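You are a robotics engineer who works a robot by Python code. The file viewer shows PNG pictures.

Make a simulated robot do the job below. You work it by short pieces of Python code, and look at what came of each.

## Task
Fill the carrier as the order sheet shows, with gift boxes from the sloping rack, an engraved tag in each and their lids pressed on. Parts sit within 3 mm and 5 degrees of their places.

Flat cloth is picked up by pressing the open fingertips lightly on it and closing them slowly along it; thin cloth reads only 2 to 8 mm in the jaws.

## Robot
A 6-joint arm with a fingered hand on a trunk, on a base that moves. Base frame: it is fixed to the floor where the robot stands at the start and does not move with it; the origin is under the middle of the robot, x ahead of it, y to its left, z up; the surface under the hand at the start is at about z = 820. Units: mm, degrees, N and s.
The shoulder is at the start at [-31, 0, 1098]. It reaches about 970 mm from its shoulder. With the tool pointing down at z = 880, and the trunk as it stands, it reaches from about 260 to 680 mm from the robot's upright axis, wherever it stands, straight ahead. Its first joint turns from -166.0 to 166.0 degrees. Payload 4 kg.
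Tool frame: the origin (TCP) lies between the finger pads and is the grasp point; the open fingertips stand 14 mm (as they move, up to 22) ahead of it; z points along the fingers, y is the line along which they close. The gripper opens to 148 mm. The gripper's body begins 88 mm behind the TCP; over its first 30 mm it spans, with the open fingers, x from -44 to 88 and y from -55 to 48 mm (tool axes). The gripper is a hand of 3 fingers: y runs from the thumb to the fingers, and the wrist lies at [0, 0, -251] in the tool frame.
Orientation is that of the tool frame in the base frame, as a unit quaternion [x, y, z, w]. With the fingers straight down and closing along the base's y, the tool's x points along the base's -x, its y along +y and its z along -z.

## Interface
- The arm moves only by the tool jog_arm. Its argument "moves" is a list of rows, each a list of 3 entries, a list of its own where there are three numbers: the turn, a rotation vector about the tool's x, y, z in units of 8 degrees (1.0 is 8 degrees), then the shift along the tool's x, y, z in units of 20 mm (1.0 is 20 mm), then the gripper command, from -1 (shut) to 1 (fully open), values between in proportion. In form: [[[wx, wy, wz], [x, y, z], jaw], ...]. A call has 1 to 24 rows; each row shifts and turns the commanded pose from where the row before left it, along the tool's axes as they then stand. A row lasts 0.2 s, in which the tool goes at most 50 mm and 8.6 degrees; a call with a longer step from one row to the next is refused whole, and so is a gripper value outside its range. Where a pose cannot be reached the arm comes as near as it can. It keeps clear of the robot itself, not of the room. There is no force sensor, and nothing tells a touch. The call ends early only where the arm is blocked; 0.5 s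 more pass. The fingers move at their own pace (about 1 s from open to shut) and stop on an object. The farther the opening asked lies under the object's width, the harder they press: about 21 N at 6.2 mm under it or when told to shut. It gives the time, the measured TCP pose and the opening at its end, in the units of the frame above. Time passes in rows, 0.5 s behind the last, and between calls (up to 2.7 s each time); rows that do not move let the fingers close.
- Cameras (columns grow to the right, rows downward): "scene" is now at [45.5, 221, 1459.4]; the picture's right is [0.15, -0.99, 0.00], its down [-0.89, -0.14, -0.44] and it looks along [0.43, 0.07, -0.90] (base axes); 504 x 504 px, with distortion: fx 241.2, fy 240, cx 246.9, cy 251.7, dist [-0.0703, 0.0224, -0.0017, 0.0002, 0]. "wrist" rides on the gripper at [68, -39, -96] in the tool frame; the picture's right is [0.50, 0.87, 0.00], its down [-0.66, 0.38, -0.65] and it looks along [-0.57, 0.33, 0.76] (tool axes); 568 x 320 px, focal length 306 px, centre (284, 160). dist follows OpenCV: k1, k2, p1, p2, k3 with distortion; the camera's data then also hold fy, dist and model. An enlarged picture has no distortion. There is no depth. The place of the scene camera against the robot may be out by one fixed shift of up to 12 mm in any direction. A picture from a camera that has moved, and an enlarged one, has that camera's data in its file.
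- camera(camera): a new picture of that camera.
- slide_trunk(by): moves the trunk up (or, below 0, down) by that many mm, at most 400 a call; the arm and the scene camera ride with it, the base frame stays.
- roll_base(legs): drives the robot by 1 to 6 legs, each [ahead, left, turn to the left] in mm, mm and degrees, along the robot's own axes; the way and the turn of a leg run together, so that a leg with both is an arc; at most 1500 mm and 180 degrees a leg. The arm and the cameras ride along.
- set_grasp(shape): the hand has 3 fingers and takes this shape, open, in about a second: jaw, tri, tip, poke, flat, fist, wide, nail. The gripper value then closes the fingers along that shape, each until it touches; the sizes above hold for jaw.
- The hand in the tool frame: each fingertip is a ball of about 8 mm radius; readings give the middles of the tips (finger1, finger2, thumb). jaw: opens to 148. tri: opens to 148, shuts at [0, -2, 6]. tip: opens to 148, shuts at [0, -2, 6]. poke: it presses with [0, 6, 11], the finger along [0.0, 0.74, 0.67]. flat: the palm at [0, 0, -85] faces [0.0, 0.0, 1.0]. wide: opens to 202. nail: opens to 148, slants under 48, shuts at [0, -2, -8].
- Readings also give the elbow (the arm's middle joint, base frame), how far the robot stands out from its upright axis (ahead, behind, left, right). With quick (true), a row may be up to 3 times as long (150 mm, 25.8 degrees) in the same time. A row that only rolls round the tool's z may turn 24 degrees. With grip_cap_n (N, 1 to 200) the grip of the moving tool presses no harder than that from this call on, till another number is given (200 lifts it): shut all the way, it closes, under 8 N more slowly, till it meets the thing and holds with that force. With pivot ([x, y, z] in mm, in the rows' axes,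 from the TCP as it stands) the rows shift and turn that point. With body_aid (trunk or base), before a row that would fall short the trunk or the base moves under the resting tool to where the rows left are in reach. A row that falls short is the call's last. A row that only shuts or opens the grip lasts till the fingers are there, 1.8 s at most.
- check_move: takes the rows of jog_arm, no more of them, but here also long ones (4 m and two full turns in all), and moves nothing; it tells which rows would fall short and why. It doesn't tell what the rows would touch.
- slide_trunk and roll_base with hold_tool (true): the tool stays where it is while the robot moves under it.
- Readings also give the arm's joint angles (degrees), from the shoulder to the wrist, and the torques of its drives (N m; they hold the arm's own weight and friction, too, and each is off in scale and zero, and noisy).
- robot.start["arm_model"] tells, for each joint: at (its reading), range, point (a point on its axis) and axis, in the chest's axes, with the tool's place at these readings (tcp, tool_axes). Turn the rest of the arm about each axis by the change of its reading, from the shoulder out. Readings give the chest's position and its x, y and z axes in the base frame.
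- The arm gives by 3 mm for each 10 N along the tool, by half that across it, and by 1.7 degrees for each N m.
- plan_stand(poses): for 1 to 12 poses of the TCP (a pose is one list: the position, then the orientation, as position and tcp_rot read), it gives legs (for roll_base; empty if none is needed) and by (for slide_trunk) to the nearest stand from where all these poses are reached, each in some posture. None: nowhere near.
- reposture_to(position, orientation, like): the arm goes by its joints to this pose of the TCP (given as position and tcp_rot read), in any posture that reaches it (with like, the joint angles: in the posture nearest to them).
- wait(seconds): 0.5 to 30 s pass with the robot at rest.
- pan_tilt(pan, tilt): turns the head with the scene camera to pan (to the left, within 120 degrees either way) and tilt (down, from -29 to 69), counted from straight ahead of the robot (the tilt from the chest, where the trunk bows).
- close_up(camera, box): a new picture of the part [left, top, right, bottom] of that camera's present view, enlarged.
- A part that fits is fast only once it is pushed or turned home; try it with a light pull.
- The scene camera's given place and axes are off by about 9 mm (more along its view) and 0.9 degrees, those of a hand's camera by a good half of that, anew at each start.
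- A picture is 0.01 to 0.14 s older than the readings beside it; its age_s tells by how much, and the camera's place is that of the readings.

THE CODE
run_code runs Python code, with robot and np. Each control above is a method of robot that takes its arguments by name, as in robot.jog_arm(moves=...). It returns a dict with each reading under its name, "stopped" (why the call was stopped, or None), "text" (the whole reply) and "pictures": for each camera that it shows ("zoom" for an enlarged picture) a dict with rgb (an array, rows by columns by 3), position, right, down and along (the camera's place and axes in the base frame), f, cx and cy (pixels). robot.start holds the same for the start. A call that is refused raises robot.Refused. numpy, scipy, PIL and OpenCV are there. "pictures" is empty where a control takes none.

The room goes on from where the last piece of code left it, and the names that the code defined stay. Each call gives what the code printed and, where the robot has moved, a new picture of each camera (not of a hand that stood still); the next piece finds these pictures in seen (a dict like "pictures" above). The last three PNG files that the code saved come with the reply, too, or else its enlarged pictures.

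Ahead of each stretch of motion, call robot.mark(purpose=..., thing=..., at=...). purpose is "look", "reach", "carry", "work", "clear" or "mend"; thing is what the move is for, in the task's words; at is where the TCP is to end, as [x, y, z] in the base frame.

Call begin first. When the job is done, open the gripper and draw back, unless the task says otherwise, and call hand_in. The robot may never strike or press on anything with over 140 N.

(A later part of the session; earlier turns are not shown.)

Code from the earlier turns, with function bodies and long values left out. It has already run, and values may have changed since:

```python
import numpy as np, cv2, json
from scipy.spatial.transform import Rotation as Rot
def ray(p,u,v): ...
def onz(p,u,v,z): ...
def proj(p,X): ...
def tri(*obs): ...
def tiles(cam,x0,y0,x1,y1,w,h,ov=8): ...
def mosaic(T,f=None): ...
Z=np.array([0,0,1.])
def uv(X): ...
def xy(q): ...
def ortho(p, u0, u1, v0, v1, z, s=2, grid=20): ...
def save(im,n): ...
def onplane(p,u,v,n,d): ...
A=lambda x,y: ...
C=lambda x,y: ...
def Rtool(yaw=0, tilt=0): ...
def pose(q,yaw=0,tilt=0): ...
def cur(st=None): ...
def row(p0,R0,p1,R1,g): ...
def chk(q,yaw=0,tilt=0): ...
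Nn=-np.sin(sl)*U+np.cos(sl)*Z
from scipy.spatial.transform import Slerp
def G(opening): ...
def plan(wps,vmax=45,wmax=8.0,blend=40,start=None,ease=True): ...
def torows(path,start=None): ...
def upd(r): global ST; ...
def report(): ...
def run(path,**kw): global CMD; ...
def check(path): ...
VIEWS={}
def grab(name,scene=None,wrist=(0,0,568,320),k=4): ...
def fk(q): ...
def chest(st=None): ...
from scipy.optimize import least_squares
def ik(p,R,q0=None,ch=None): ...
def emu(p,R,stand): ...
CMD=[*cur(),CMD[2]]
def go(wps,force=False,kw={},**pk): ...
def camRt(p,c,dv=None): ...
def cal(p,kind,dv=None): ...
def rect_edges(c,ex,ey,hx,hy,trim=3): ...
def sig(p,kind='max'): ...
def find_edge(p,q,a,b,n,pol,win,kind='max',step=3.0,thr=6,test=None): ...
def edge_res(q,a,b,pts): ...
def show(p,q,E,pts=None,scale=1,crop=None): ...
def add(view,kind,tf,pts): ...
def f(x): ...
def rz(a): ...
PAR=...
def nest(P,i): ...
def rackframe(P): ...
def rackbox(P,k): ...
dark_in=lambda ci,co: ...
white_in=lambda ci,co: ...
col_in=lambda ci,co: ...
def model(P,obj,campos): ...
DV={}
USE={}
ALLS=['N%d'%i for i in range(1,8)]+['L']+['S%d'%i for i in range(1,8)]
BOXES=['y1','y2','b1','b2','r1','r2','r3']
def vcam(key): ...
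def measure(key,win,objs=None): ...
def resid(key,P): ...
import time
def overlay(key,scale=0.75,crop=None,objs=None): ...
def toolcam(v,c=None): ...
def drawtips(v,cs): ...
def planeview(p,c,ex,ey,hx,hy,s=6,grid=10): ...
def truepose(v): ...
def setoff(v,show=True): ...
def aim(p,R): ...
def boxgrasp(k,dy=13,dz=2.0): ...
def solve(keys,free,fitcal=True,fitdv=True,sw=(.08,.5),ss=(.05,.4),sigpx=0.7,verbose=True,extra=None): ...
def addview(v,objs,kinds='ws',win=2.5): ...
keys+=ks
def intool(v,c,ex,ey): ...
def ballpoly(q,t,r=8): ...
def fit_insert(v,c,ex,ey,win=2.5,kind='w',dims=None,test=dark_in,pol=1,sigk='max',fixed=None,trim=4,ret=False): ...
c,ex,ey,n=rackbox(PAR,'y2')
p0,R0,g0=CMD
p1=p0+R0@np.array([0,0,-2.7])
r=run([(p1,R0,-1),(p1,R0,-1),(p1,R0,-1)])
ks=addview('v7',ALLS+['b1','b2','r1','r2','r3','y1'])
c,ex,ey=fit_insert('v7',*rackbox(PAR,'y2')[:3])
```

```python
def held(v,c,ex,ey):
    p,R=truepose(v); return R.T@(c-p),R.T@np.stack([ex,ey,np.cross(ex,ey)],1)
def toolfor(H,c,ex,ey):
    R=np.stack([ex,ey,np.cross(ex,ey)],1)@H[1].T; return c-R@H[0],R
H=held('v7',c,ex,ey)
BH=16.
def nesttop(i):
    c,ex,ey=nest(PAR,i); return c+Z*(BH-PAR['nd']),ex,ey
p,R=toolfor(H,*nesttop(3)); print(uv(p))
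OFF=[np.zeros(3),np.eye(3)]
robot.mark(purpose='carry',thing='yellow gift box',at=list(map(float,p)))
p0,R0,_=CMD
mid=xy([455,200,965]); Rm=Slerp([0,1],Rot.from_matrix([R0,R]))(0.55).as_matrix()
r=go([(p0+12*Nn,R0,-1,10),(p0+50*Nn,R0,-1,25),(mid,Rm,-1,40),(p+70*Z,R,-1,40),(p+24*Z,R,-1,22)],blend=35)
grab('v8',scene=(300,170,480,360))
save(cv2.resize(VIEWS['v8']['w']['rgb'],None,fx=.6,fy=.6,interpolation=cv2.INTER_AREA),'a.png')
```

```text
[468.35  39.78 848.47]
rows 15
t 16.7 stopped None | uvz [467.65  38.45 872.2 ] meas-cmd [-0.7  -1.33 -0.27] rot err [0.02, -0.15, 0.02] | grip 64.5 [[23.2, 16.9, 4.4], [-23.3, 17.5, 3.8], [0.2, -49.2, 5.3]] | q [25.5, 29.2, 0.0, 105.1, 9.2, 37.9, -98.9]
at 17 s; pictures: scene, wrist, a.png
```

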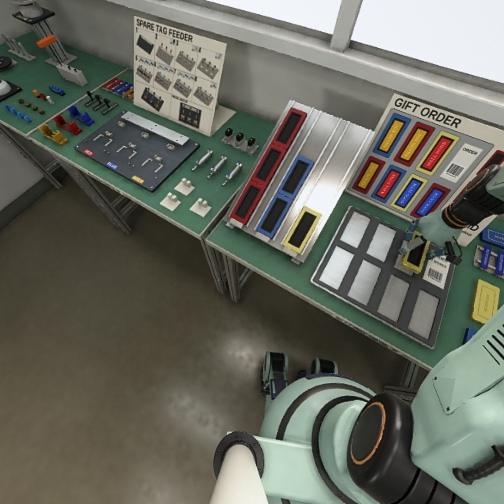

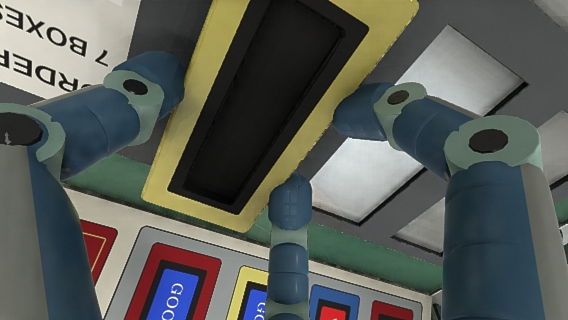

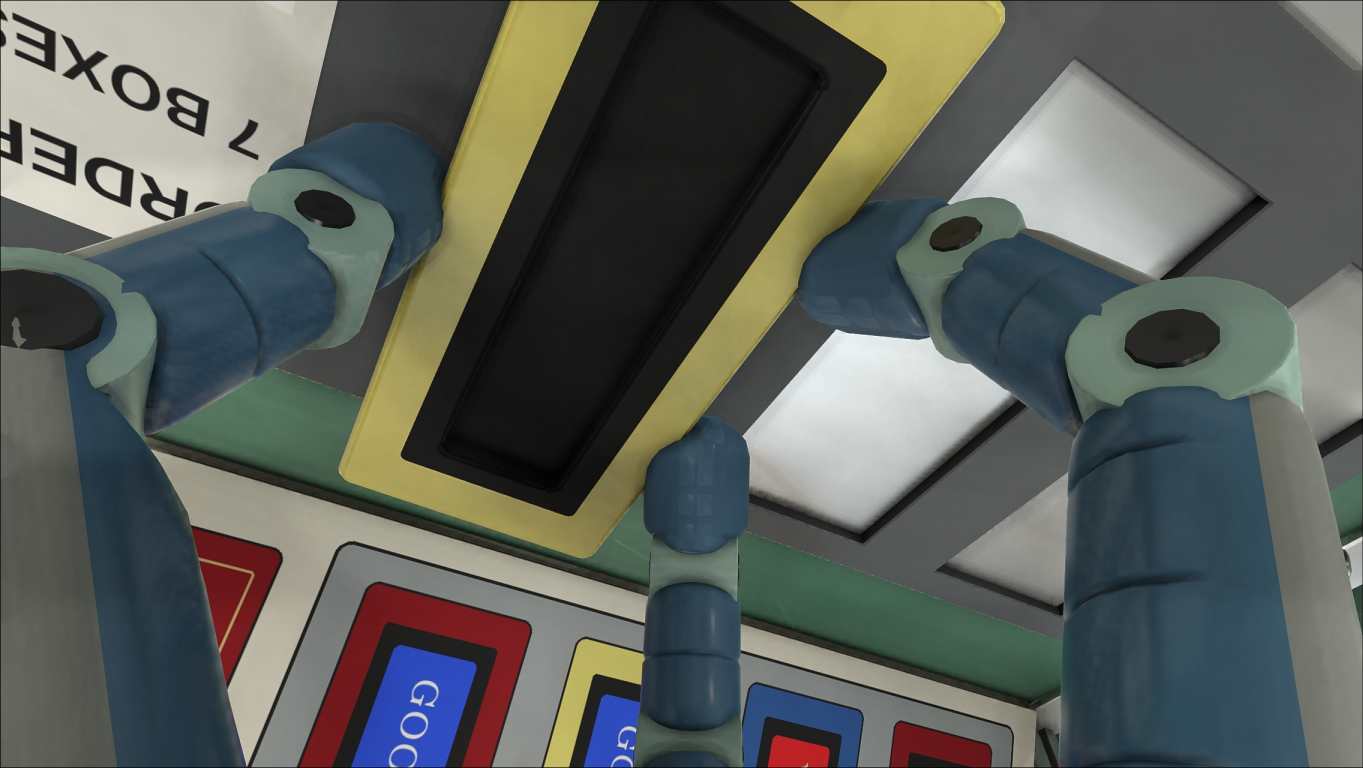

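```python
ks=addview('v8',ALLS+['y1','b1','b2','r1','r2','r3'],win=3); solve(ks,[],fitcal=False)
for k in ks: measure(k,1.5)
solve(ks,[],fitcal=False)
p,R=truepose('v8'); Rb=R@H[1]
c,ex,ey=fit_insert('v8',p+R@H[0],Rb[:,0],Rb[:,1],win=6); print(intool('v8',c,ex,ey)); setoff('v8')
print(uv(c),uv(nesttop(3)[0]))
E=rect_edges(c,ex,ey,PAR['il']/2,PAR['iw']/2)+rect_edges(c,ex,ey,63,27)
save(show(VIEWS['v8']['w'],vcam(('v8','w')),E+[e for o in ALLS for e in model(PAR,o,vcam(('v8','w'))['position'])],scale=.6),'a.png')
save(VIEWS['v8']['s']['rgb'],'b.png')
```

```text
('v8', 'w') 22 rms 0.57 med 0.30 [-0.05  0.12  0.12  0.5   0.28 -1.11]
('v8', 's') 120 rms 0.14 med 0.11 [-0.01 -0.01  0.    0.08  0.1  -0.06]

('v8', 'w') 22 rms 0.59 med 0.30 [-0.05  0.11  0.12  0.51  0.27 -1.1 ]
('v8', 's') 121 rms 0.14 med 0.11 [-0.01 -0.01  0.    0.07  0.11 -0.06]
fit [-0.33 -2.33 -0.29  1.76 -0.7   0.49] n [13, 5, 41, 37] med res 0.03
(array([  0.82, -15.19,   4.  ]), array([ 0.04, -0.56, -0.4 ]))
true-cmd [-1.42  0.13  0.31] [ 0.19 -0.08  0.04]
[466.07  24.88 868.25] [467.81  27.06 844.29]
at 17 s; pictures: a.png, b.png
```

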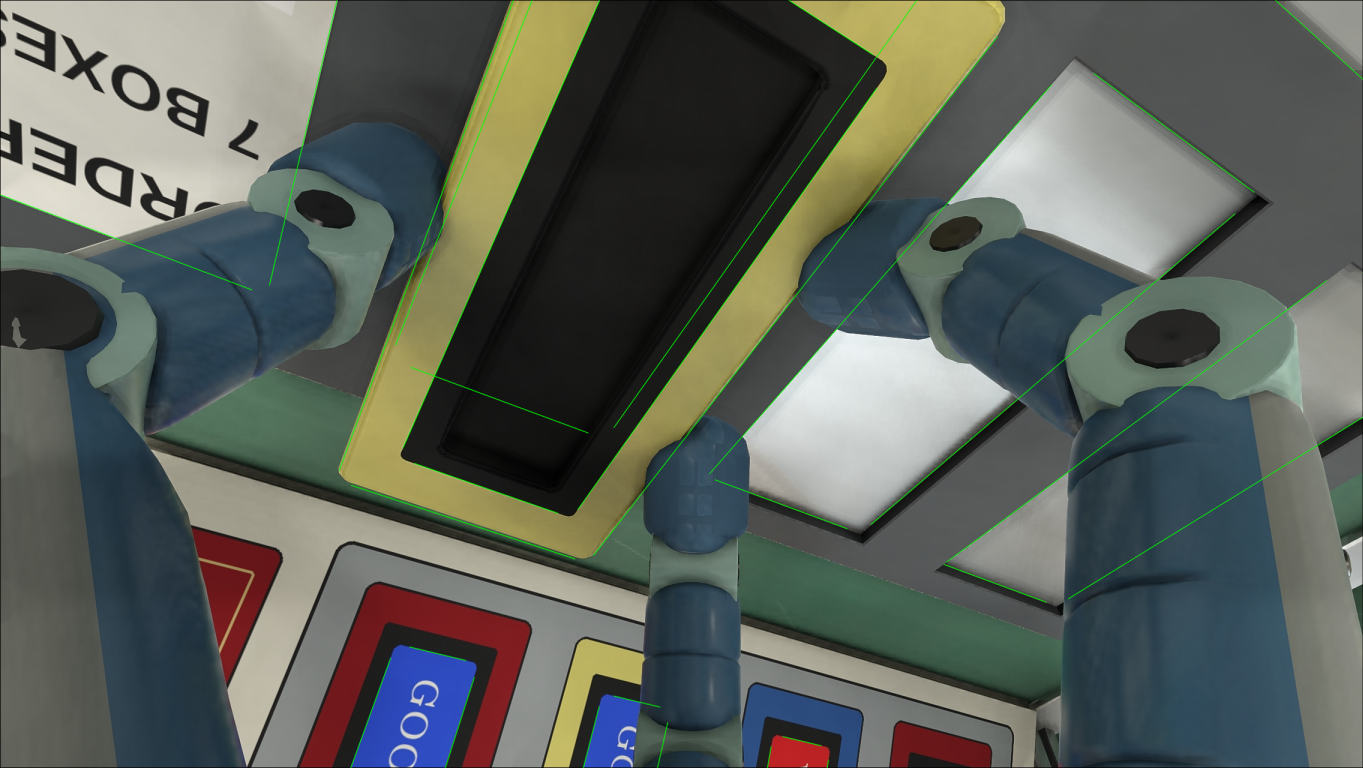

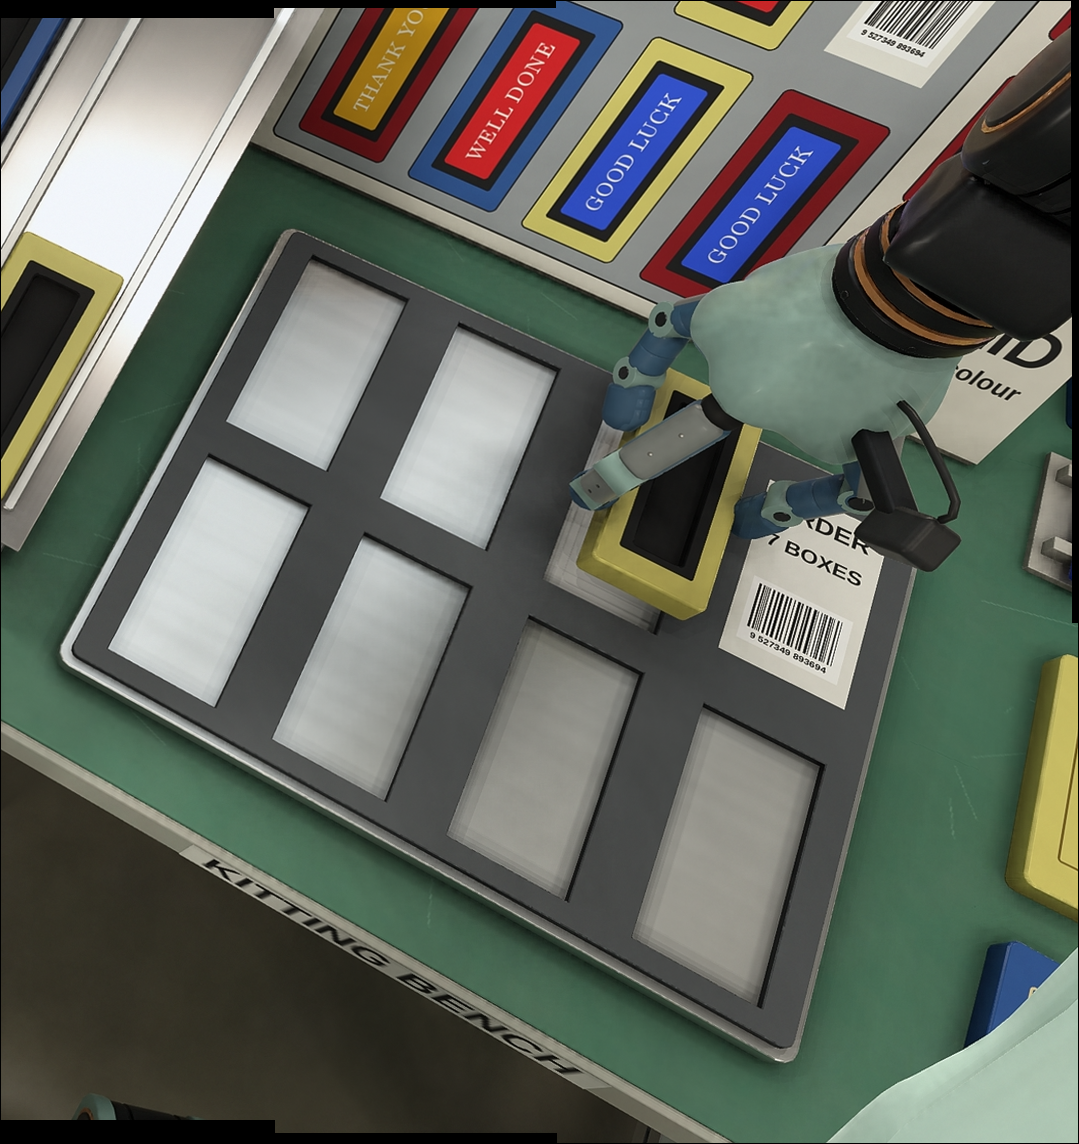

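```python
CORE=[k for k in PAR if k not in('hs','ht','hn','ha','hb','hc')]
USE[('v4','s')]=ALLS+BOXES
keys+= [('v8','w'),('v8','s'),('v6','w')]
t0=time.time(); s=solve(keys,CORE,sigpx=1.0,sw=(.07,.65),ss=(.04,.4)); print(time.time()-t0)
c,ex,ey=fit_insert('v8',c,ex,ey); print(intool('v8',c,ex,ey)); setoff('v8')
cs,exs,eys=fit_insert('v8',c,ex,ey,kind='s',fixed=[20,20,.01,.01,.01,10]); print(uv(c),uv(cs),uv(nesttop(3)[0]))
```

```text
cu=318.04(0.83) cv=199.92(0.57) cz=831.09(1.63) cyaw=-0.33(0.08) pu=151.79(0.26) pv=85.88(0.14) nw=57.00(0.13) nl=128.79(0.27) nd=3.99(0.26) lu=152.29(0.29) lv=-257.84(0.41) lw=60.14(0.17) ll=110.02(0.28) ryaw=-0.09(0.17) rsl=23.94(0.08) rz0=943.94(1.78) iw=35.81(0.07) il=101.64(0.18) su=702.24(1.27) sv=242.01(0.86) sz=996.31(1.62) syaw=-0.38(0.10) ssl=60.00(0.10) spx=67.06(0.11) spy=125.85(0.21) sw=25.28(0.06) sl_=83.24(0.15) y1s=-126.94(0.97) y1t=335.29(0.83) y1a=-0.21(0.23) y2s=-0.24(1.08) y2t=334.71(0.73) y2a=-0.21(0.16) b1s=-126.58(0.97) b1t=424.97(0.92) b1a=-0.21(0.21) b2s=0.05(1.09) b2t=424.50(0.83) b2a=-0.22(0.17) r1s=-126.23(1.03) r1t=514.69(1.01) r1a=-0.13(0.24) r2s=0.36(1.14) r2t=514.23(0.95) r2a=-0.21(0.22) r3s=127.03(1.27) r3t=513.76(1.00) r3a=-0.20(0.20)
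CAL {'w': array([ 0.4 , -0.8 ,  0.02,  2.43,  1.11,  6.59]), 's': array([ 0.24,  0.4 ,  0.3 , -1.21, -9.21,  0.28])} [0.06 0.08 0.06 0.38 1.46 1.19 0.05 0.05 0.08 0.63 1.08 1.71]
('v0', 's') 231 rms 0.19 med 0.14 [ 0.02  0.02 -0.01  0.36 -0.39  0.32]
('v0', 'w') 103 rms 0.26 med 0.18 [-0.05  0.05 -0.04  0.8   0.29  0.72]
('v1', 'w') 90 rms 0.22 med 0.14 [ 0.12 -0.11 -0.08  0.47  0.13 -1.07]
('v2', 's') 200 rms 0.15 med 0.09 [-0.    0.01  0.02 -0.03  0.14 -0.1 ]
('v2', 'w') 93 rms 0.17 med 0.09 [-0.05  0.05  0.01  0.85  0.22  0.11]
('v3', 'w') 58 rms 0.18 med 0.13 [ 0.01 -0.04 -0.07  0.36 -0.86  0.58]
('v3', 's') 213 rms 0.15 med 0.11 [-0.   -0.01 -0.01 -0.34  0.08 -0.12]
('v4', 'w') 32 rms 0.22 med 0.13 [ 0.01 -0.03  0.05 -1.23 -0.22  0.44]
('v4', 's') 204 rms 0.16 med 0.10 [-0.01 -0.01  0.   -0.02  0.08 -0.07]
('v8', 'w') 22 rms 0.25 med 0.20 [-0.03  0.04  0.07  0.37  0.34 -0.68]
('v8', 's') 121 rms 0.14 med 0.11 [-0.01 -0.    0.    0.03  0.08 -0.03]
('v6', 'w') 21 rms 0.29 med 0.13 [ 0.01  0.02  0.07 -0.57  0.16  0.21]
5.710738658905029
fit [ 0.93  0.24 -1.03 -0.03 -0.03 -0.01] n [13, 5, 41, 37] med res 0.03
(array([  0.29, -14.81,   4.74]), array([-0.02, -0.57, -0.4 ]))
true-cmd [-1.01  0.01  0.  ] [ 0.1  -0.1   0.03]
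fit [ 0.12  0.05  0.   -0.    0.   -0.04] n [3, 13, 15, 46] med res 0.02
[467.01  25.15 867.25] [467.13  25.2  867.25] [468.85  27.31 843.09]
at 17 s; pictures: none, as the robot has not moved
```

```python
H=held('v8',c,ex,ey)
p,R=aim(*toolfor(H,*nesttop(3)))
r=go([(p+12*Z,R,-1,10),(p-0.2*Z,R,-1,7)],blend=4)
def look(v,objs,scene=None,win=2.5,k=4):
    grab(v,scene=scene,k=k); ks=addview(v,objs,win=win); solve(ks,[],fitcal=False,sw=(.07,.65),verbose=False)
    for k_ in ks: measure(k_,1.2)
    solve(ks,[],fitcal=False,sw=(.07,.65)); setoff(v); return ks
def heldnow(v,H,win=4,**kw):
    p,R=truepose(v); Rb=R@H[1]; c,ex,ey=fit_insert(v,p+R@H[0],Rb[:,0],Rb[:,1],win=win,**kw); print('in tool',intool(v,c,ex,ey)); return c,ex,ey
def rel(c,ex,ey,ref):
    c0,a,b=ref; R0=np.stack([a,b,np.cross(a,b)],1); return R0.T@(c-c0),np.degrees(Rot.from_matrix(R0.T@np.stack([ex,ey,np.cross(ex,ey)],1)).as_rotvec())
FREE=['L']+['S%d'%i for i in range(1,8)]
look('v9',ALLS,scene=(340,190,470,330))
c,ex,ey=heldnow('v9',H); print('box - nest',rel(c,ex,ey,nesttop(3)))
save(VIEWS['v9']['s']['rgb'],'b.png')
```

```text
rows 4
t 17.6 stopped None | uvz [470.24  42.76 849.8 ] meas-cmd [-0.15  0.65  2.18] rot err [0.01, 0.04, -0.04] | grip 64.5 [[23.2, 16.9, 4.4], [-23.3, 17.5, 3.8], [0.2, -49.2, 5.3]] | q [24.0, 32.4, 0.0, 103.9, 5.8, 36.4, -94.4]

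('v9', 'w') 10 rms 0.16 med 0.12 [-0.05  0.05  0.03 -0.42  0.6  -1.55]
('v9', 's') 88 rms 0.13 med 0.11 [-0.01 -0.    0.    0.01  0.1  -0.03]
true-cmd [-0.41  0.68  2.73] [ 0.04 -0.02  0.07]
fit [-0.02 -0.02 -0.01  0.01 -0.06  0.02] n [13, 5, 44, 38] med res 0.03
in tool (array([  0.31, -14.83,   4.75]), array([-0.03, -0.63, -0.43]))
box - nest (array([0.58, 0.64, 2.53]), array([-0.05,  0.02,  0.07]))
at 18 s; pictures: scene, wrist, b.png
```

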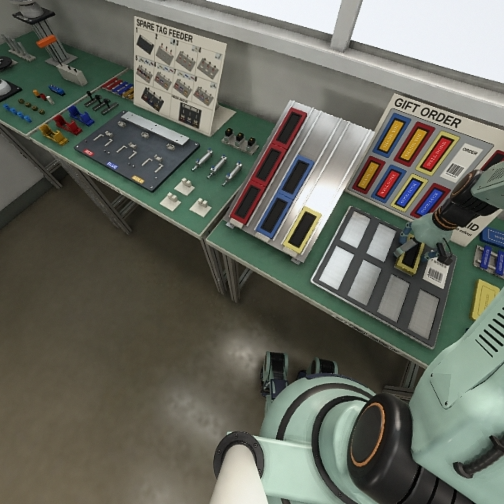

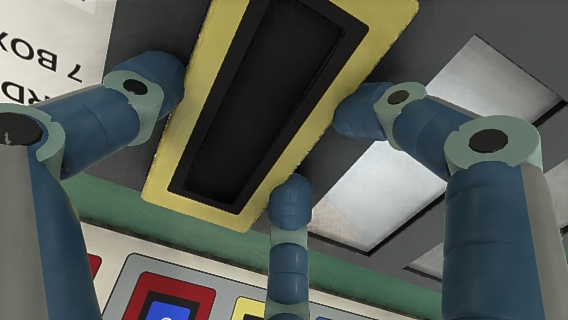

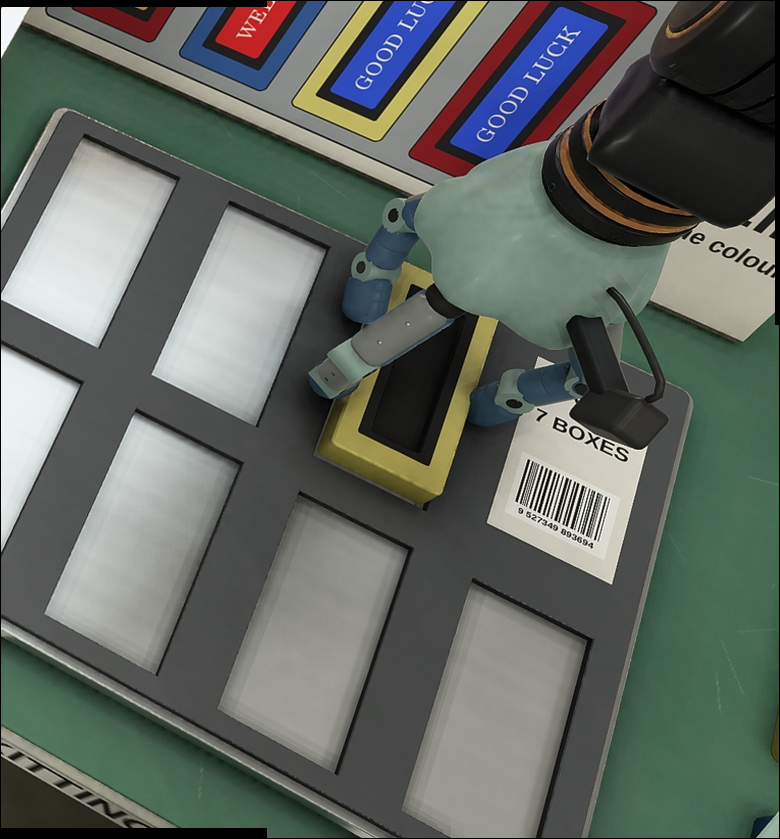

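```python
for v in('v3','v4','v5','v6','v7','v8','v9'): print(v,VIEWS[v]['st']['joint torques'],VIEWS[v]['st']['joint angles'])
ims=[]
for v in('v8','v9'):
    cc,a,b=heldnow(v,H); n=np.cross(a,b)
    ims.append(planeview(vcam((v,'s')),cc-63*a-10*n,n,b,20,45,s=10,grid=5))
cc,a,b,n=rackbox(PAR,'y2')
ims.append(planeview(vcam(('v2','w')),cc-27*b-10*n+30*a,n,a,20,45,s=10,grid=5))
ims.append(planeview(vcam(('v4','w')),rackbox(PAR,'b2')[0]-27*b-10*n+30*a,n,a,20,45,s=10,grid=5))
save(np.vstack([np.hstack(ims[:2]),np.hstack(ims[2:])]),'a.png')
```

```text
v3 [-0.03, -15.06, -0.03, -5.69, -0.12, -0.15, 0.03] [-20.8, 11.3, 0.0, 109.7, -33.1, 37.5, -22.1]
v4 [-0.13, -17.74, -0.06, -5.06, -0.24, -0.11, 0.1] [-15.5, 21.6, 0.0, 106.9, -37.2, 28.7, -20.8]
v5 [0.83, -15.94, -0.03, -4.4, -0.15, 0.32, 0.02] [-15.5, 21.7, 0.0, 106.8, -37.1, 28.7, -20.8]
v6 [1.75, -16.11, -0.23, -4.17, -0.19, 0.55, 0.04] [-15.5, 21.6, 0.0, 106.8, -37.0, 28.6, -20.9]
v7 [3.13, -17.04, -0.18, -3.49, -0.39, 1.22, 0.02] [-15.7, 21.5, 0.0, 106.7, -36.8, 28.9, -21.0]
v8 [1.1, -18.93, -0.1, -4.45, 0.02, -0.04, 0.11] [25.5, 29.2, 0.0, 105.1, 9.2, 37.9, -98.9]
v9 [1.21, -17.21, -0.22, -3.98, 0.04, -0.21, -0.02] [24.0, 32.4, 0.0, 103.9, 5.8, 36.4, -94.4]
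fit [-0.  0. -0.  0. -0. -0.] n [13, 5, 41, 37] med res 0.03
in tool (array([  0.29, -14.81,   4.74]), array([-0.02, -0.57, -0.4 ]))
fit [-0.02 -0.02 -0.01  0.01 -0.06  0.02] n [13, 5, 44, 38] med res 0.03
in tool (array([  0.31, -14.83,   4.75]), array([-0.03, -0.63, -0.43]))
at 18 s; pictures: a.png
```

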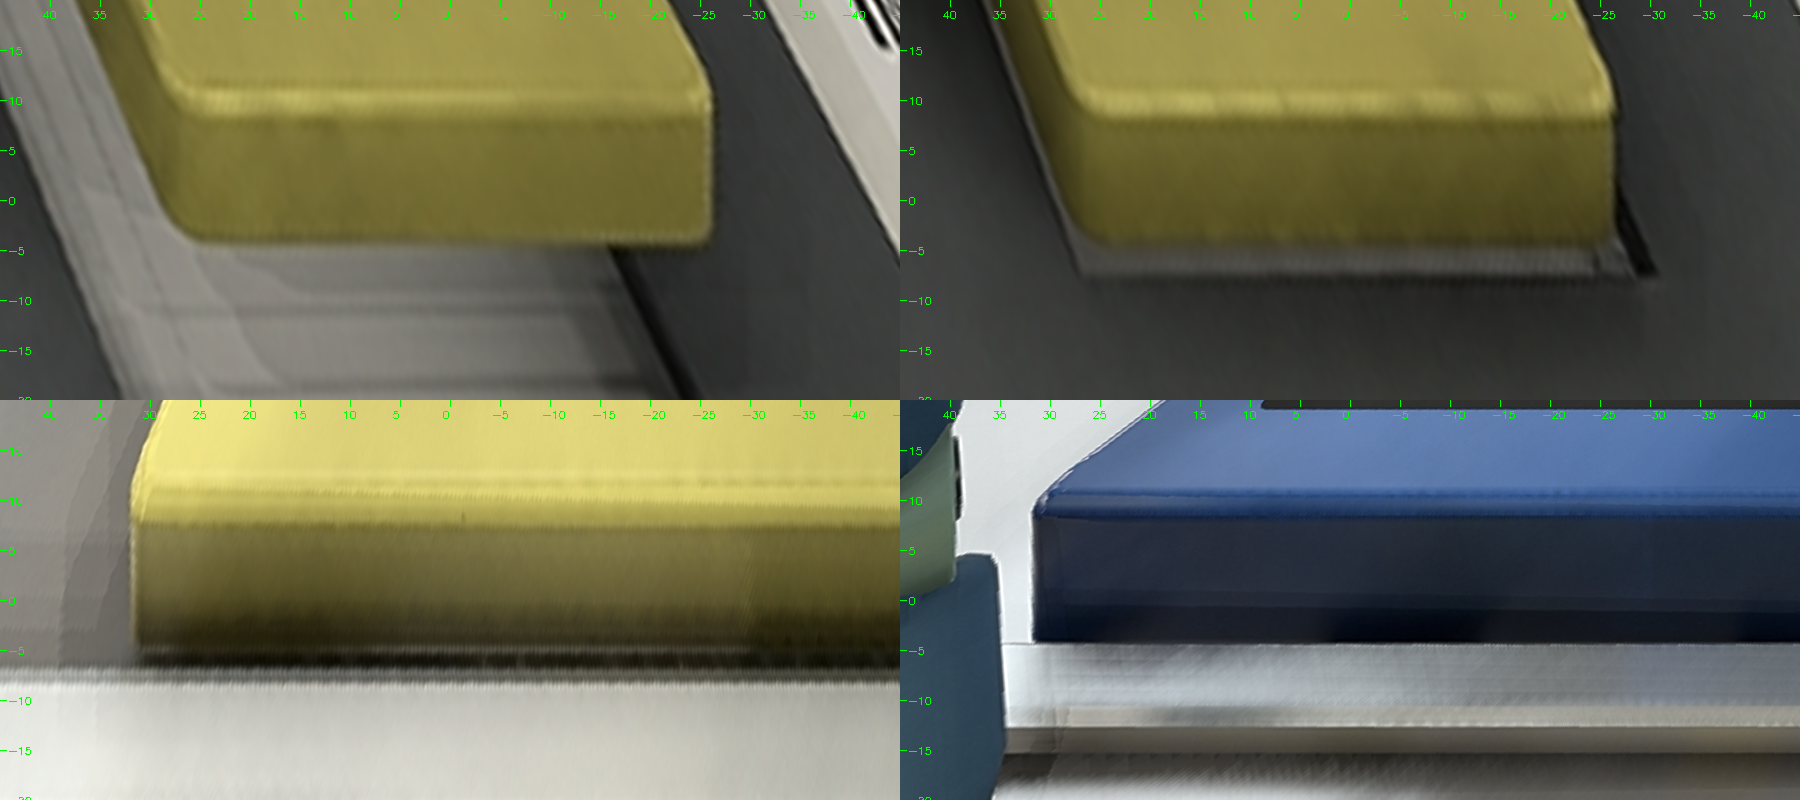

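```python
r=robot.wait(seconds=0.5); upd(r); report(); print(r['joint torques'],r['chest position'])
look('v10',ALLS)
c,ex,ey=heldnow('v10',H); print('box - nest',rel(c,ex,ey,nesttop(3)))
for v in VIEWS:
    st=VIEWS[v]['st']; p,R,_=fk(st['joint angles']); cc,Cx=chest(st); print(v,uv(cc+Cx@p-truepose(v)[0]),uv(np.array(st['position'])-truepose(v)[0]))
save(np.zeros((8,8,3),np.uint8),'a.png')
```

```text
t 18.1 stopped None | uvz [470.05  42.82 849.6 ] meas-cmd [-0.34  0.71  1.98] rot err [-0.24, -0.03, -0.04] | grip 64.4 [[23.2, 16.9, 4.4], [-23.3, 17.5, 3.8], [0.2, -49.2, 5.3]] | q [23.9, 32.4, 0.0, 104.0, 5.4, 36.3, -94.0]
[1.38, -17.96, -0.01, -3.68, -0.04, 0.02, 0.12] [-66.5, 14.1, 1102.5]

('v10', 'w') 11 rms 0.15 med 0.08 [-0.11 -0.01 -0.05  0.8   1.29  0.41]
true-cmd [-0.47  0.52  0.84] [-0.19 -0.13  0.06]
fit [-0.03 -0.04 -0.   -0.02 -0.05  0.04] n [13, 5, 46, 37] med res 0.02
in tool (array([  0.32, -14.85,   4.74]), array([-0.  , -0.62, -0.44]))
box - nest (array([0.52, 0.45, 0.72]), array([-0.31, -0.08,  0.07]))
v0 [ 0.36 -0.23  0.02] [-0.49 -0.74  0.15]
v1 [ 1.04 -0.34  0.11] [ 0.51 -0.34 -0.57]
v2 [-0.07 -0.26 -0.02] [ 0.85 -0.3   0.35]
v3 [-0.81 -0.29 -0.02] [-0.82  0.05  0.  ]
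v4 [-0.05  1.06  0.09] [ 0.61 -0.27 -0.47]
v5 [-0.32  0.03 -0.41] [ 0.26  0.66 -0.41]
v6 [0.03 0.3  0.14] [ 0.22  0.37 -0.03]
v7 [ 1.02  0.62 -0.15] [1.4  0.11 1.08]
v8 [ 0.29  0.16 -0.33] [ 0.31 -1.34 -0.27]
v9 [ 0.11 -0.17 -2.14] [ 0.26 -0.03 -0.55]
v10 [-0.66 -0.13 -0.6 ] [0.13 0.19 1.13]
at 18 s; pictures: scene, wrist, a.png
```

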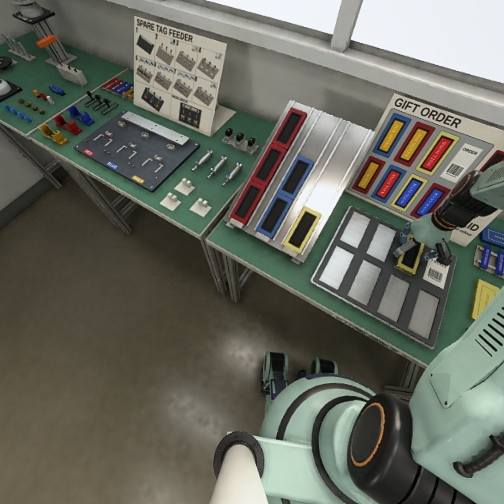

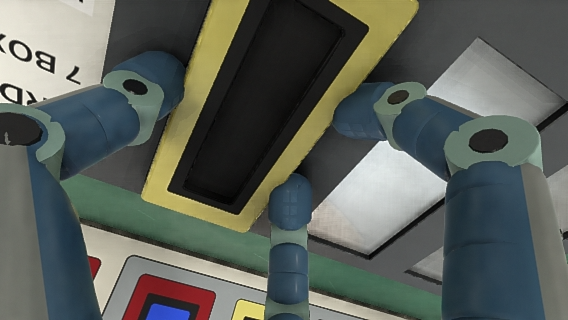

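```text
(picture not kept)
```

```python
d=mosaic(tiles('scene',380,215,464,299,84,84,12)); VIEWS['v10']['s']=d; DV[('v10','s')]=DV[('v9','s')].copy()
def tipcrop(v,kind,i,half=24,size=560,marks=True):
    q=vcam((v,kind)); p,R=truepose(v); X=p+R@np.array(VIEWS[v]['st']['fingertips'][i])
    # a virtual camera aimed at the tip
    a=X-q['position']; D=np.linalg.norm(a); a/=D; dn=R[:,2]-a*(R[:,2]@a); dn/=np.linalg.norm(dn); rt=np.cross(dn,a)
    s=size/(2*half); g=(np.arange(size)-size/2)/s; XX,YY=np.meshgrid(g,g)
    m=proj(q,(X+XX[...,None]*rt+YY[...,None]*dn).reshape(-1,3)).reshape(size,size,2).astype(np.float32)
    im=cv2.remap(q['rgb'],m[...,0],m[...,1],cv2.INTER_CUBIC); im=np.clip((im/255.)**0.7*255,0,255).astype(np.uint8)
    for rr,col in((8,(255,0,255)),(10,(0,255,255)),(12,(255,255,0))): cv2.circle(im,(size//2,size//2),int(rr*s),col,1,cv2.LINE_AA)
    cv2.putText(im,'%s %s tip%d off-axis %.0f'%(v,kind,i,np.degrees(np.arccos(a@R[:,2]))),(5,15),0,0.5,(0,255,0),1)
    return im
save(np.vstack([np.hstack([tipcrop('v8','s',i) for i in range(3)]),np.hstack([tipcrop('v8','w',i) for i in range(3)])]),'a.png')
save(np.vstack([np.hstack([tipcrop('v0','s',i) for i in range(3)]),np.hstack([tipcrop('v3','w',i) for i in range(3)])]),'b.png')
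```

```text
at 18 s; pictures: a.png, b.png
```

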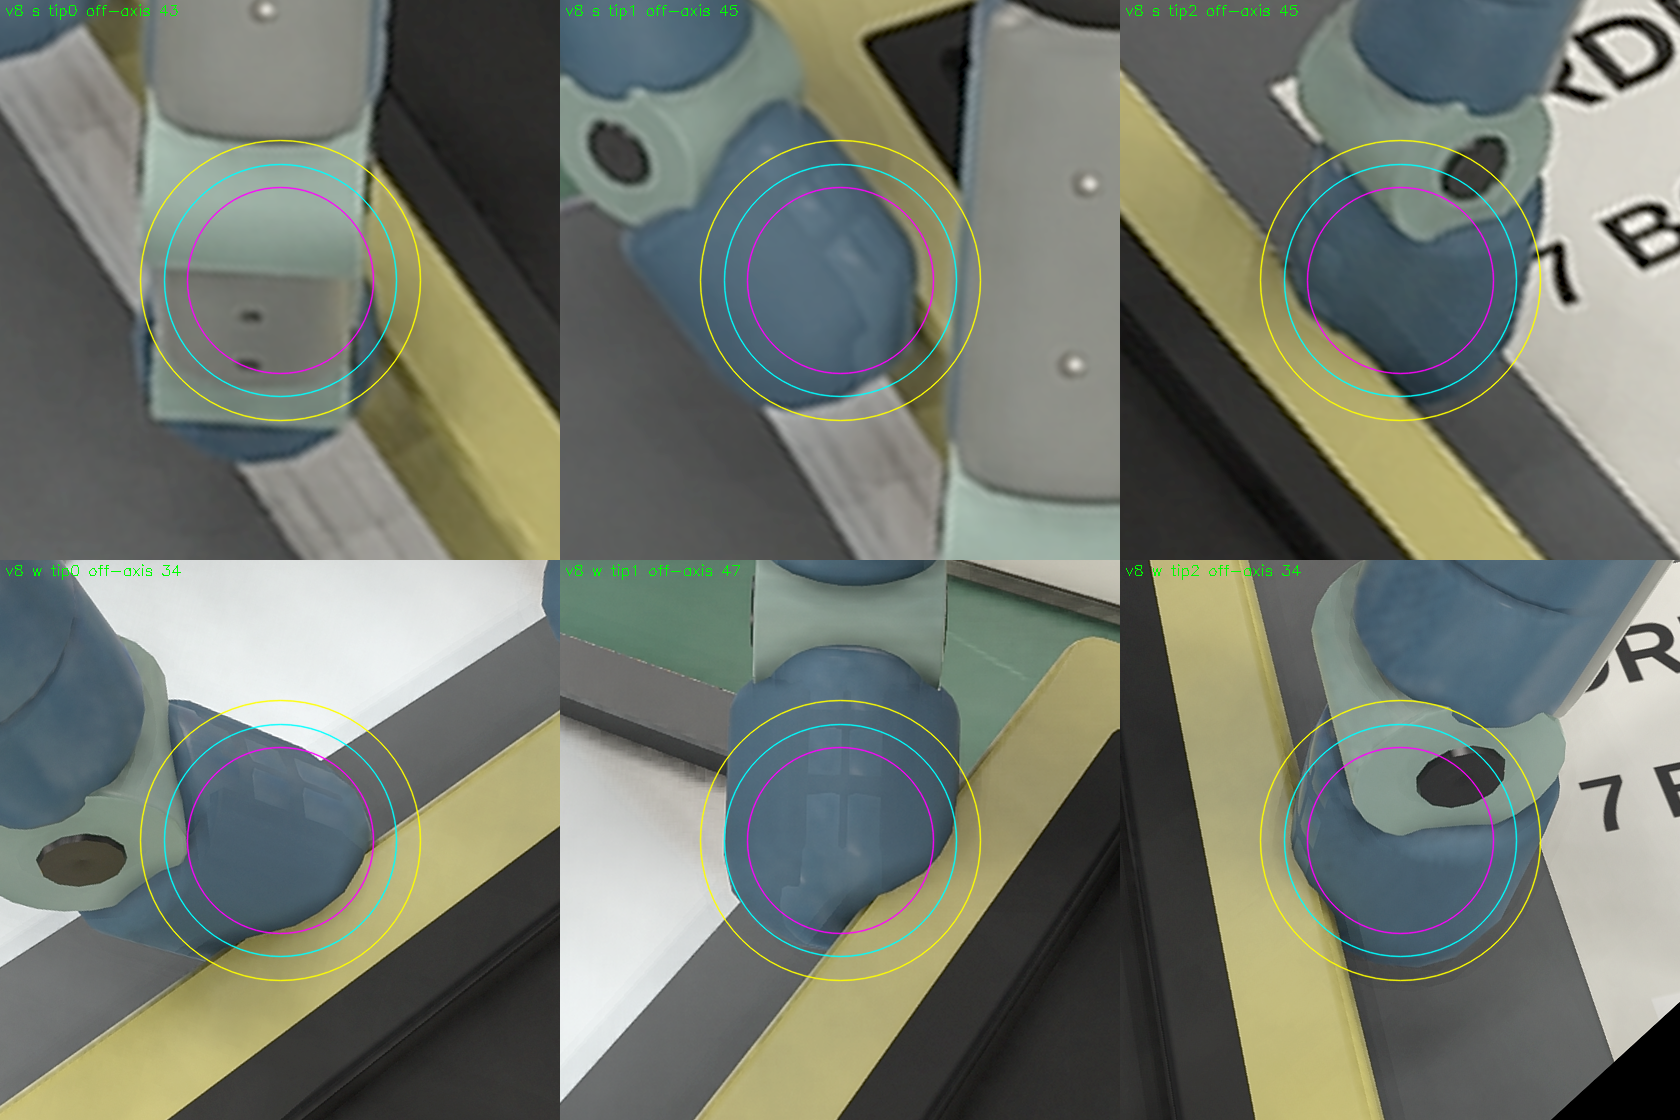

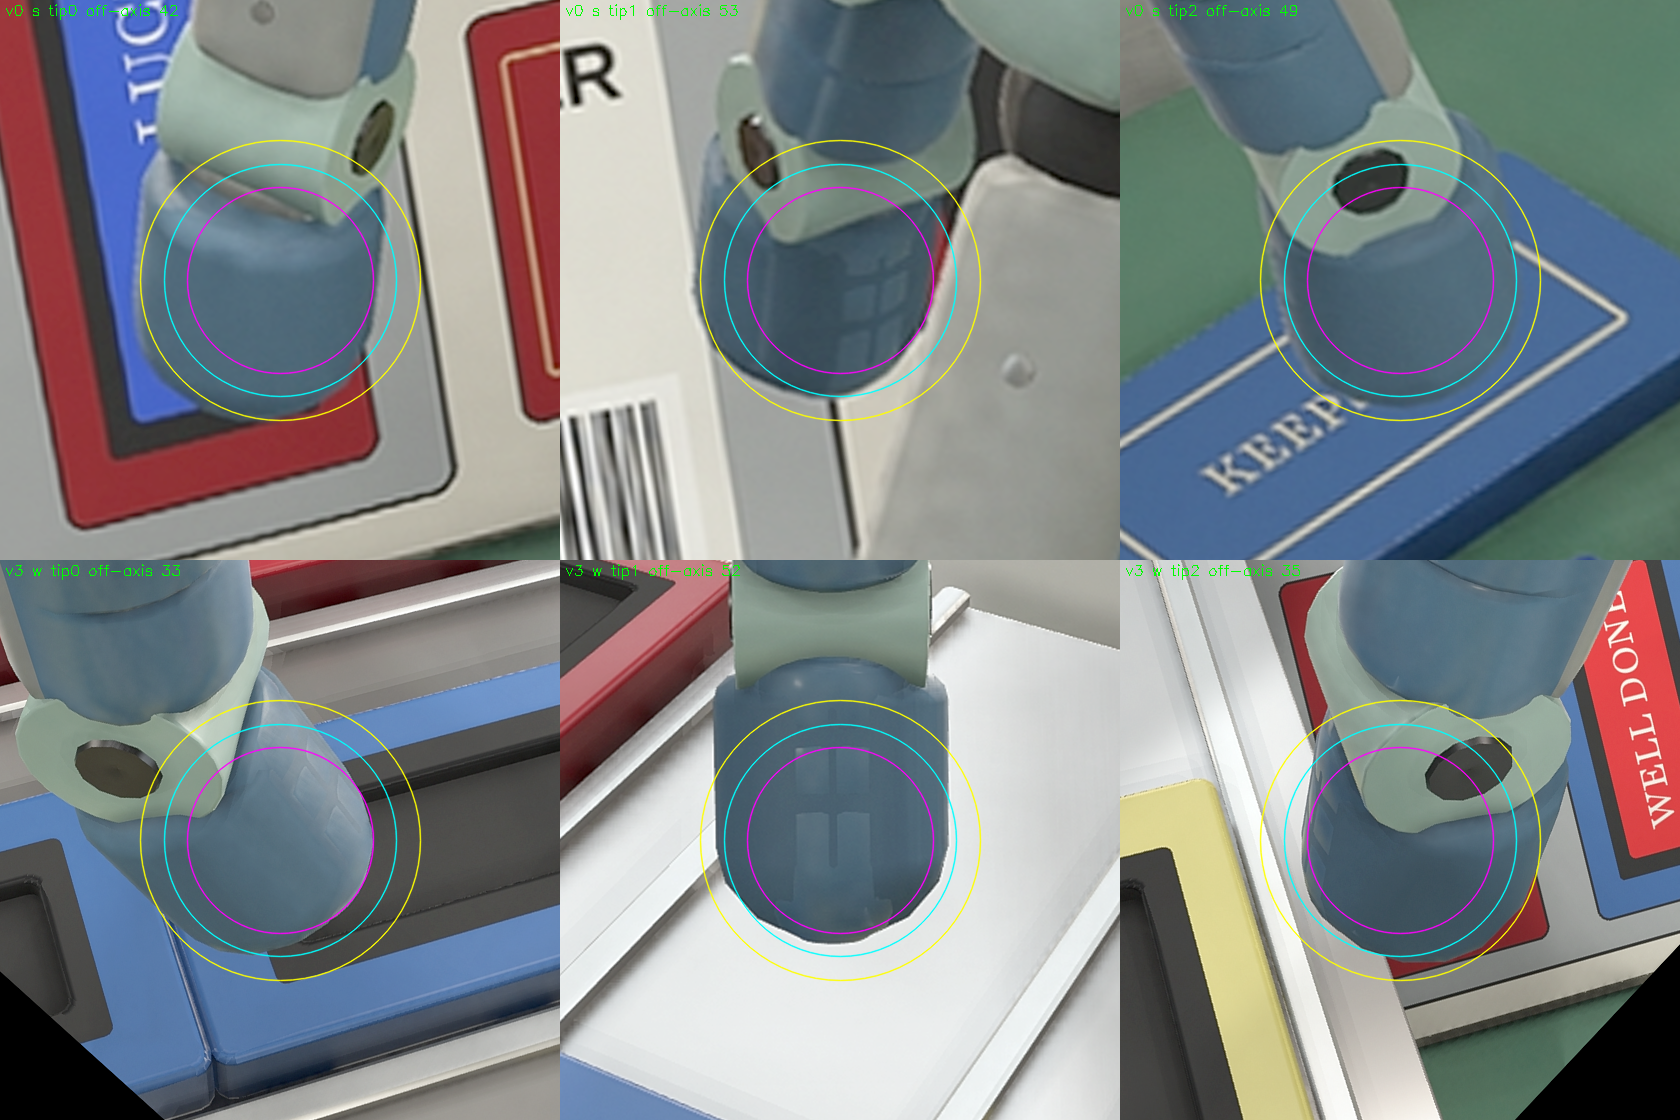

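```python
def hmap(X):
    q=uv(X); u,v=q[...,0],q[...,1]; h=np.full(u.shape,838.)
    h=np.where((v>-110)&(v<255)&(u>225)&(u<555),np.maximum(h,848),h)
    h=np.where((v>280)&(v<575)&(u>255)&(u<668),np.maximum(h,944+(u-452.5)*0.445),h)
    h=np.where((v>-135)&(v<305)&(u>590),np.maximum(h,np.minimum(1120,822+(u-598)*1.732)),h)
    return h
def clearance(path,pts=None):
    out=[]
    for p,R,g in path:
        r_=max(8,(g+1)*37+8) if g>-1 else 48
        P_=[[.866*r_,.5*r_+10,17],[-.866*r_,.5*r_+10,17],[0,-r_-10,17],[-.866*r_-10,.5*r_,17],[68,-39,-70]]+list(pts or [])
        X=p+np.array(P_)@R.T; out.append(int((X[:,2]-hmap(X)).min()))
    return out
BOXPTS=[[a,b,21] for a in(-63,63) for b in(-42,12)]
def go(wps,force=False,kw={},pts=None,pre=[],still=2,dry=False,**pk):
    st0=pre[-1] if pre else None
    path=list(pre)+plan(wps,start=st0,**pk); print('rows',len(path),'clear',clearance(path,pts))
    path+= [path[-1]]*still
    idx=np.unique(np.round(np.linspace(0,len(path)-1,24)).astype(int)); t=robot.check_move(moves=torows([path[i] for i in idx]))['text']
    if not t.startswith('every row') and not force: raise RuntimeError('NOT MOVED: '+t)
    if dry: return path
    return run(path,**kw)
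def fl(p): return list(map(float,p))
def tilted(Ra,Rb,s): return Slerp([0,1],Rot.from_matrix([Ra,Rb]))(s).as_matrix()
def to_rack(k,dry=False):
    p0,R0,_=CMD; g=G(96)
    p,R=boxgrasp(k,13,5.3); q0=uv(p0); q=uv(p)
    if not dry:
        robot.mark(purpose='clear',thing='gift box in its nest',at=fl(p0+35*Z))
        run([(p0,R0,g),(p0+2*Z,R0,g)])   if False else None
    um=(q0[0]+q[0])/2-15; zm=944+(max(um,q[0]-30)-452.5)*0.445+70
    pre=[(p0+0.7*Z,R0,G(84)),(p0+1.5*Z,R0,g),(p0+8*Z,R0,g)]
    wps=[(p0+60*Z,R0,g,30),(xy([um,max(q0[1]+20,235),max(zm,930)]),tilted(R0,R,.6),g,45),(p+55*Nn,R,g,45),(p+12*Nn,R,g,22),(p,R,g,8)]
    if not dry: robot.mark(purpose='reach',thing={'r':'red','b':'blue','y':'yellow'}[k[0]]+' gift box',at=fl(p))
    return go(wps,pre=pre,blend=35,dry=dry)
pth=to_rack('r3',dry=True)
```

```text
rows 22 clear [-17, -16, -10, 3, 28, 56, 80, 103, 127, 151, 179, 54, 52, 51, 50, 49, 47, 38, 18, -1, -9, -13]
at 18 s; pictures: scene, wrist
```

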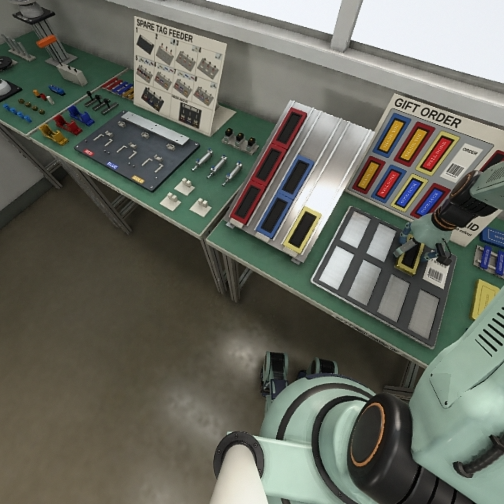

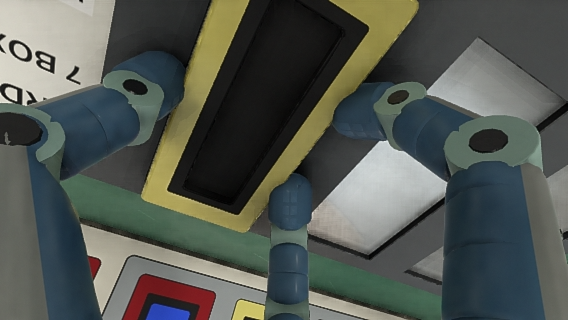

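```python
def release(thing,opening=96,up=32,first=0.6):
    p0,R0,_=CMD; g=G(opening); n=-R0[:,2]
    robot.mark(purpose='clear',thing=thing,at=fl(p0+up*n))
    return run([(p0+first*Z,R0,g),(p0+(first+0.6)*Z,R0,g),(p0+(first+3)*Z,R0,g),(p0+14*Z,R0,g),(p0+up*Z,R0,g)])
COL={'r':'red','b':'blue','y':'yellow'}
def to_rack(k,dry=False):
    p0,R0,_=CMD; g=G(96)
    p,R=boxgrasp(k,13,5.3); q0=uv(p0); q=uv(p)
    um=(q0[0]+q[0])/2-15; zm=944+(max(um,q[0]-30)-452.5)*0.445+62
    wps=[(xy([um,max(q0[1]+20,235),max(zm,930)]),tilted(R0,R,.6),g,45),(p+55*Nn,R,g,45),(p+12*Nn,R,g,22),(p,R,g,8)]
    if not dry: robot.mark(purpose='reach',thing=COL[k[0]]+' gift box',at=fl(p))
    return go(wps,blend=35,dry=dry,still=2)
release('yellow gift box')
to_rack('r3')
ONRACK=['y1','b1','b2','r1','r2','r3']
def look_grasp(v,k):
    look(v,ONRACK+['S%d'%i for i in range(1,8)],win=3)
    c,ex,ey=fit_insert(v,*rackbox(PAR,k)[:3],win=3); t=intool(v,c,ex,ey); print('box in tool',t); return t
t=look_grasp('v11','r3')
save(cv2.resize(VIEWS['v11']['w']['rgb'],None,fx=.4,fy=.4,interpolation=cv2.INTER_AREA),'a.png')
```

```text
t 20.4 stopped None | uvz [470.52  42.66 879.8 ] meas-cmd [0.14 0.55 0.18] rot err [-0.01, -0.07, 0.08] | grip 95.6 [[47.8, 27.9, 5.4], [-48.2, 28.5, 6.0], [-0.2, -58.1, 6.6]] | q [24.3, 28.9, 0.0, 103.9, 5.5, 39.9, -94.2]
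rows 17 clear [27, 52, 78, 105, 131, 166, 47, 47, 47, 47, 47, 47, 40, 20, -1, -8, -13]
t 24.3 stopped None | uvz [ 566.26  526.26 1000.1 ] meas-cmd [-0.38 -0.31 -0.25] rot err [-0.02, -0.03, -0.11] | grip 95.6 [[47.8, 27.9, 5.4], [-48.2, 28.5, 6.0], [-0.2, -58.1, 6.6]] | q [-21.7, 51.5, 0.0, 40.5, -22.3, 63.7, -38.1]

('v11', 'w') 10 rms 0.15 med 0.11 [ 0.01 -0.04 -0.01 -1.55 -0.67  0.83]
true-cmd [-0.91 -1.79  0.7 ] [-0.06 -0.11 -0.08]
fit [-0.02 -0.01  0.08 -0.01  0.07  0.01] n [13, 7, 45, 43] med res 0.06
box in tool (array([ -0.52, -11.21,   6.25]), array([-0.07,  0.18, -0.06]))
at 24 s; pictures: scene, wrist, a.png
```

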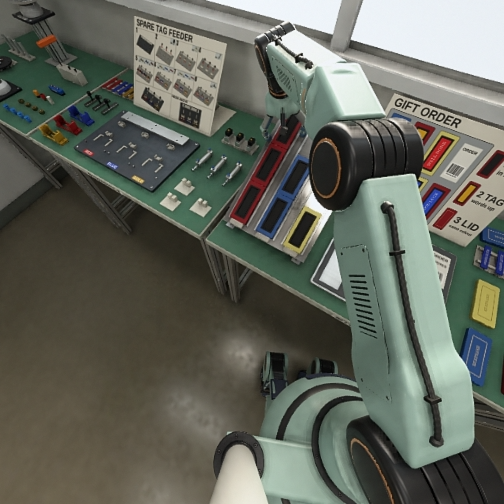

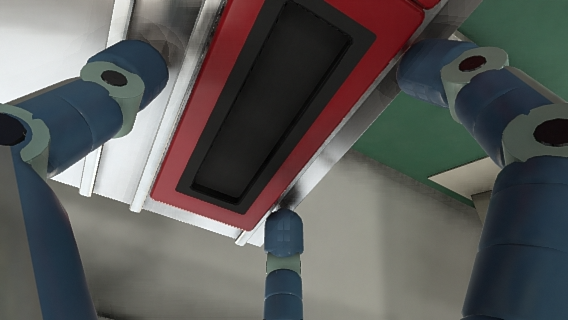

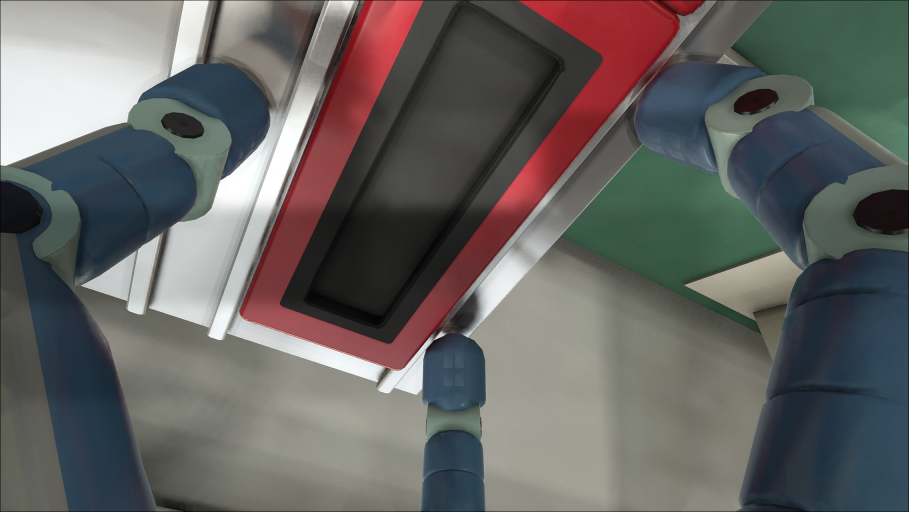

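```python
def close_on(t,want=(0,-13,5.3),cap=10,tol=0.6):
    p0,R0,g=CMD; d=t[0]-np.array(want); d[0]*=abs(d[0])>1.5
    rows=[]
    p1=p0
    if np.abs(d).max()>tol: p1=p0+R0@d; rows.append((p1,R0,g))
    rows+=[(p1,R0,-1),(p1,R0,-1)]
    r=run(rows,grip_cap_n=cap); f=np.array(r['fingertips']); print('gap',(f[0,1]+f[1,1])/2-f[2,1],r['joint torques']); return r
r=close_on(t)
```

```text
t 26.0 stopped None | uvz [566.48 529.14 999.8 ] meas-cmd [-0.56  0.77  0.32] rot err [-0.06, -0.14, -0.0] | grip 77.0 [[39.5, 22.9, 6.1], [-37.1, 23.8, 5.5], [-0.1, -47.9, 6.0]] | q [-21.8, 52.1, 0.0, 39.5, -22.2, 64.1, -38.3]
gap 71.25 [0.2, -24.9, -0.21, -5.81, -0.49, 0.1, 0.16]
at 26 s; pictures: scene, wrist
```

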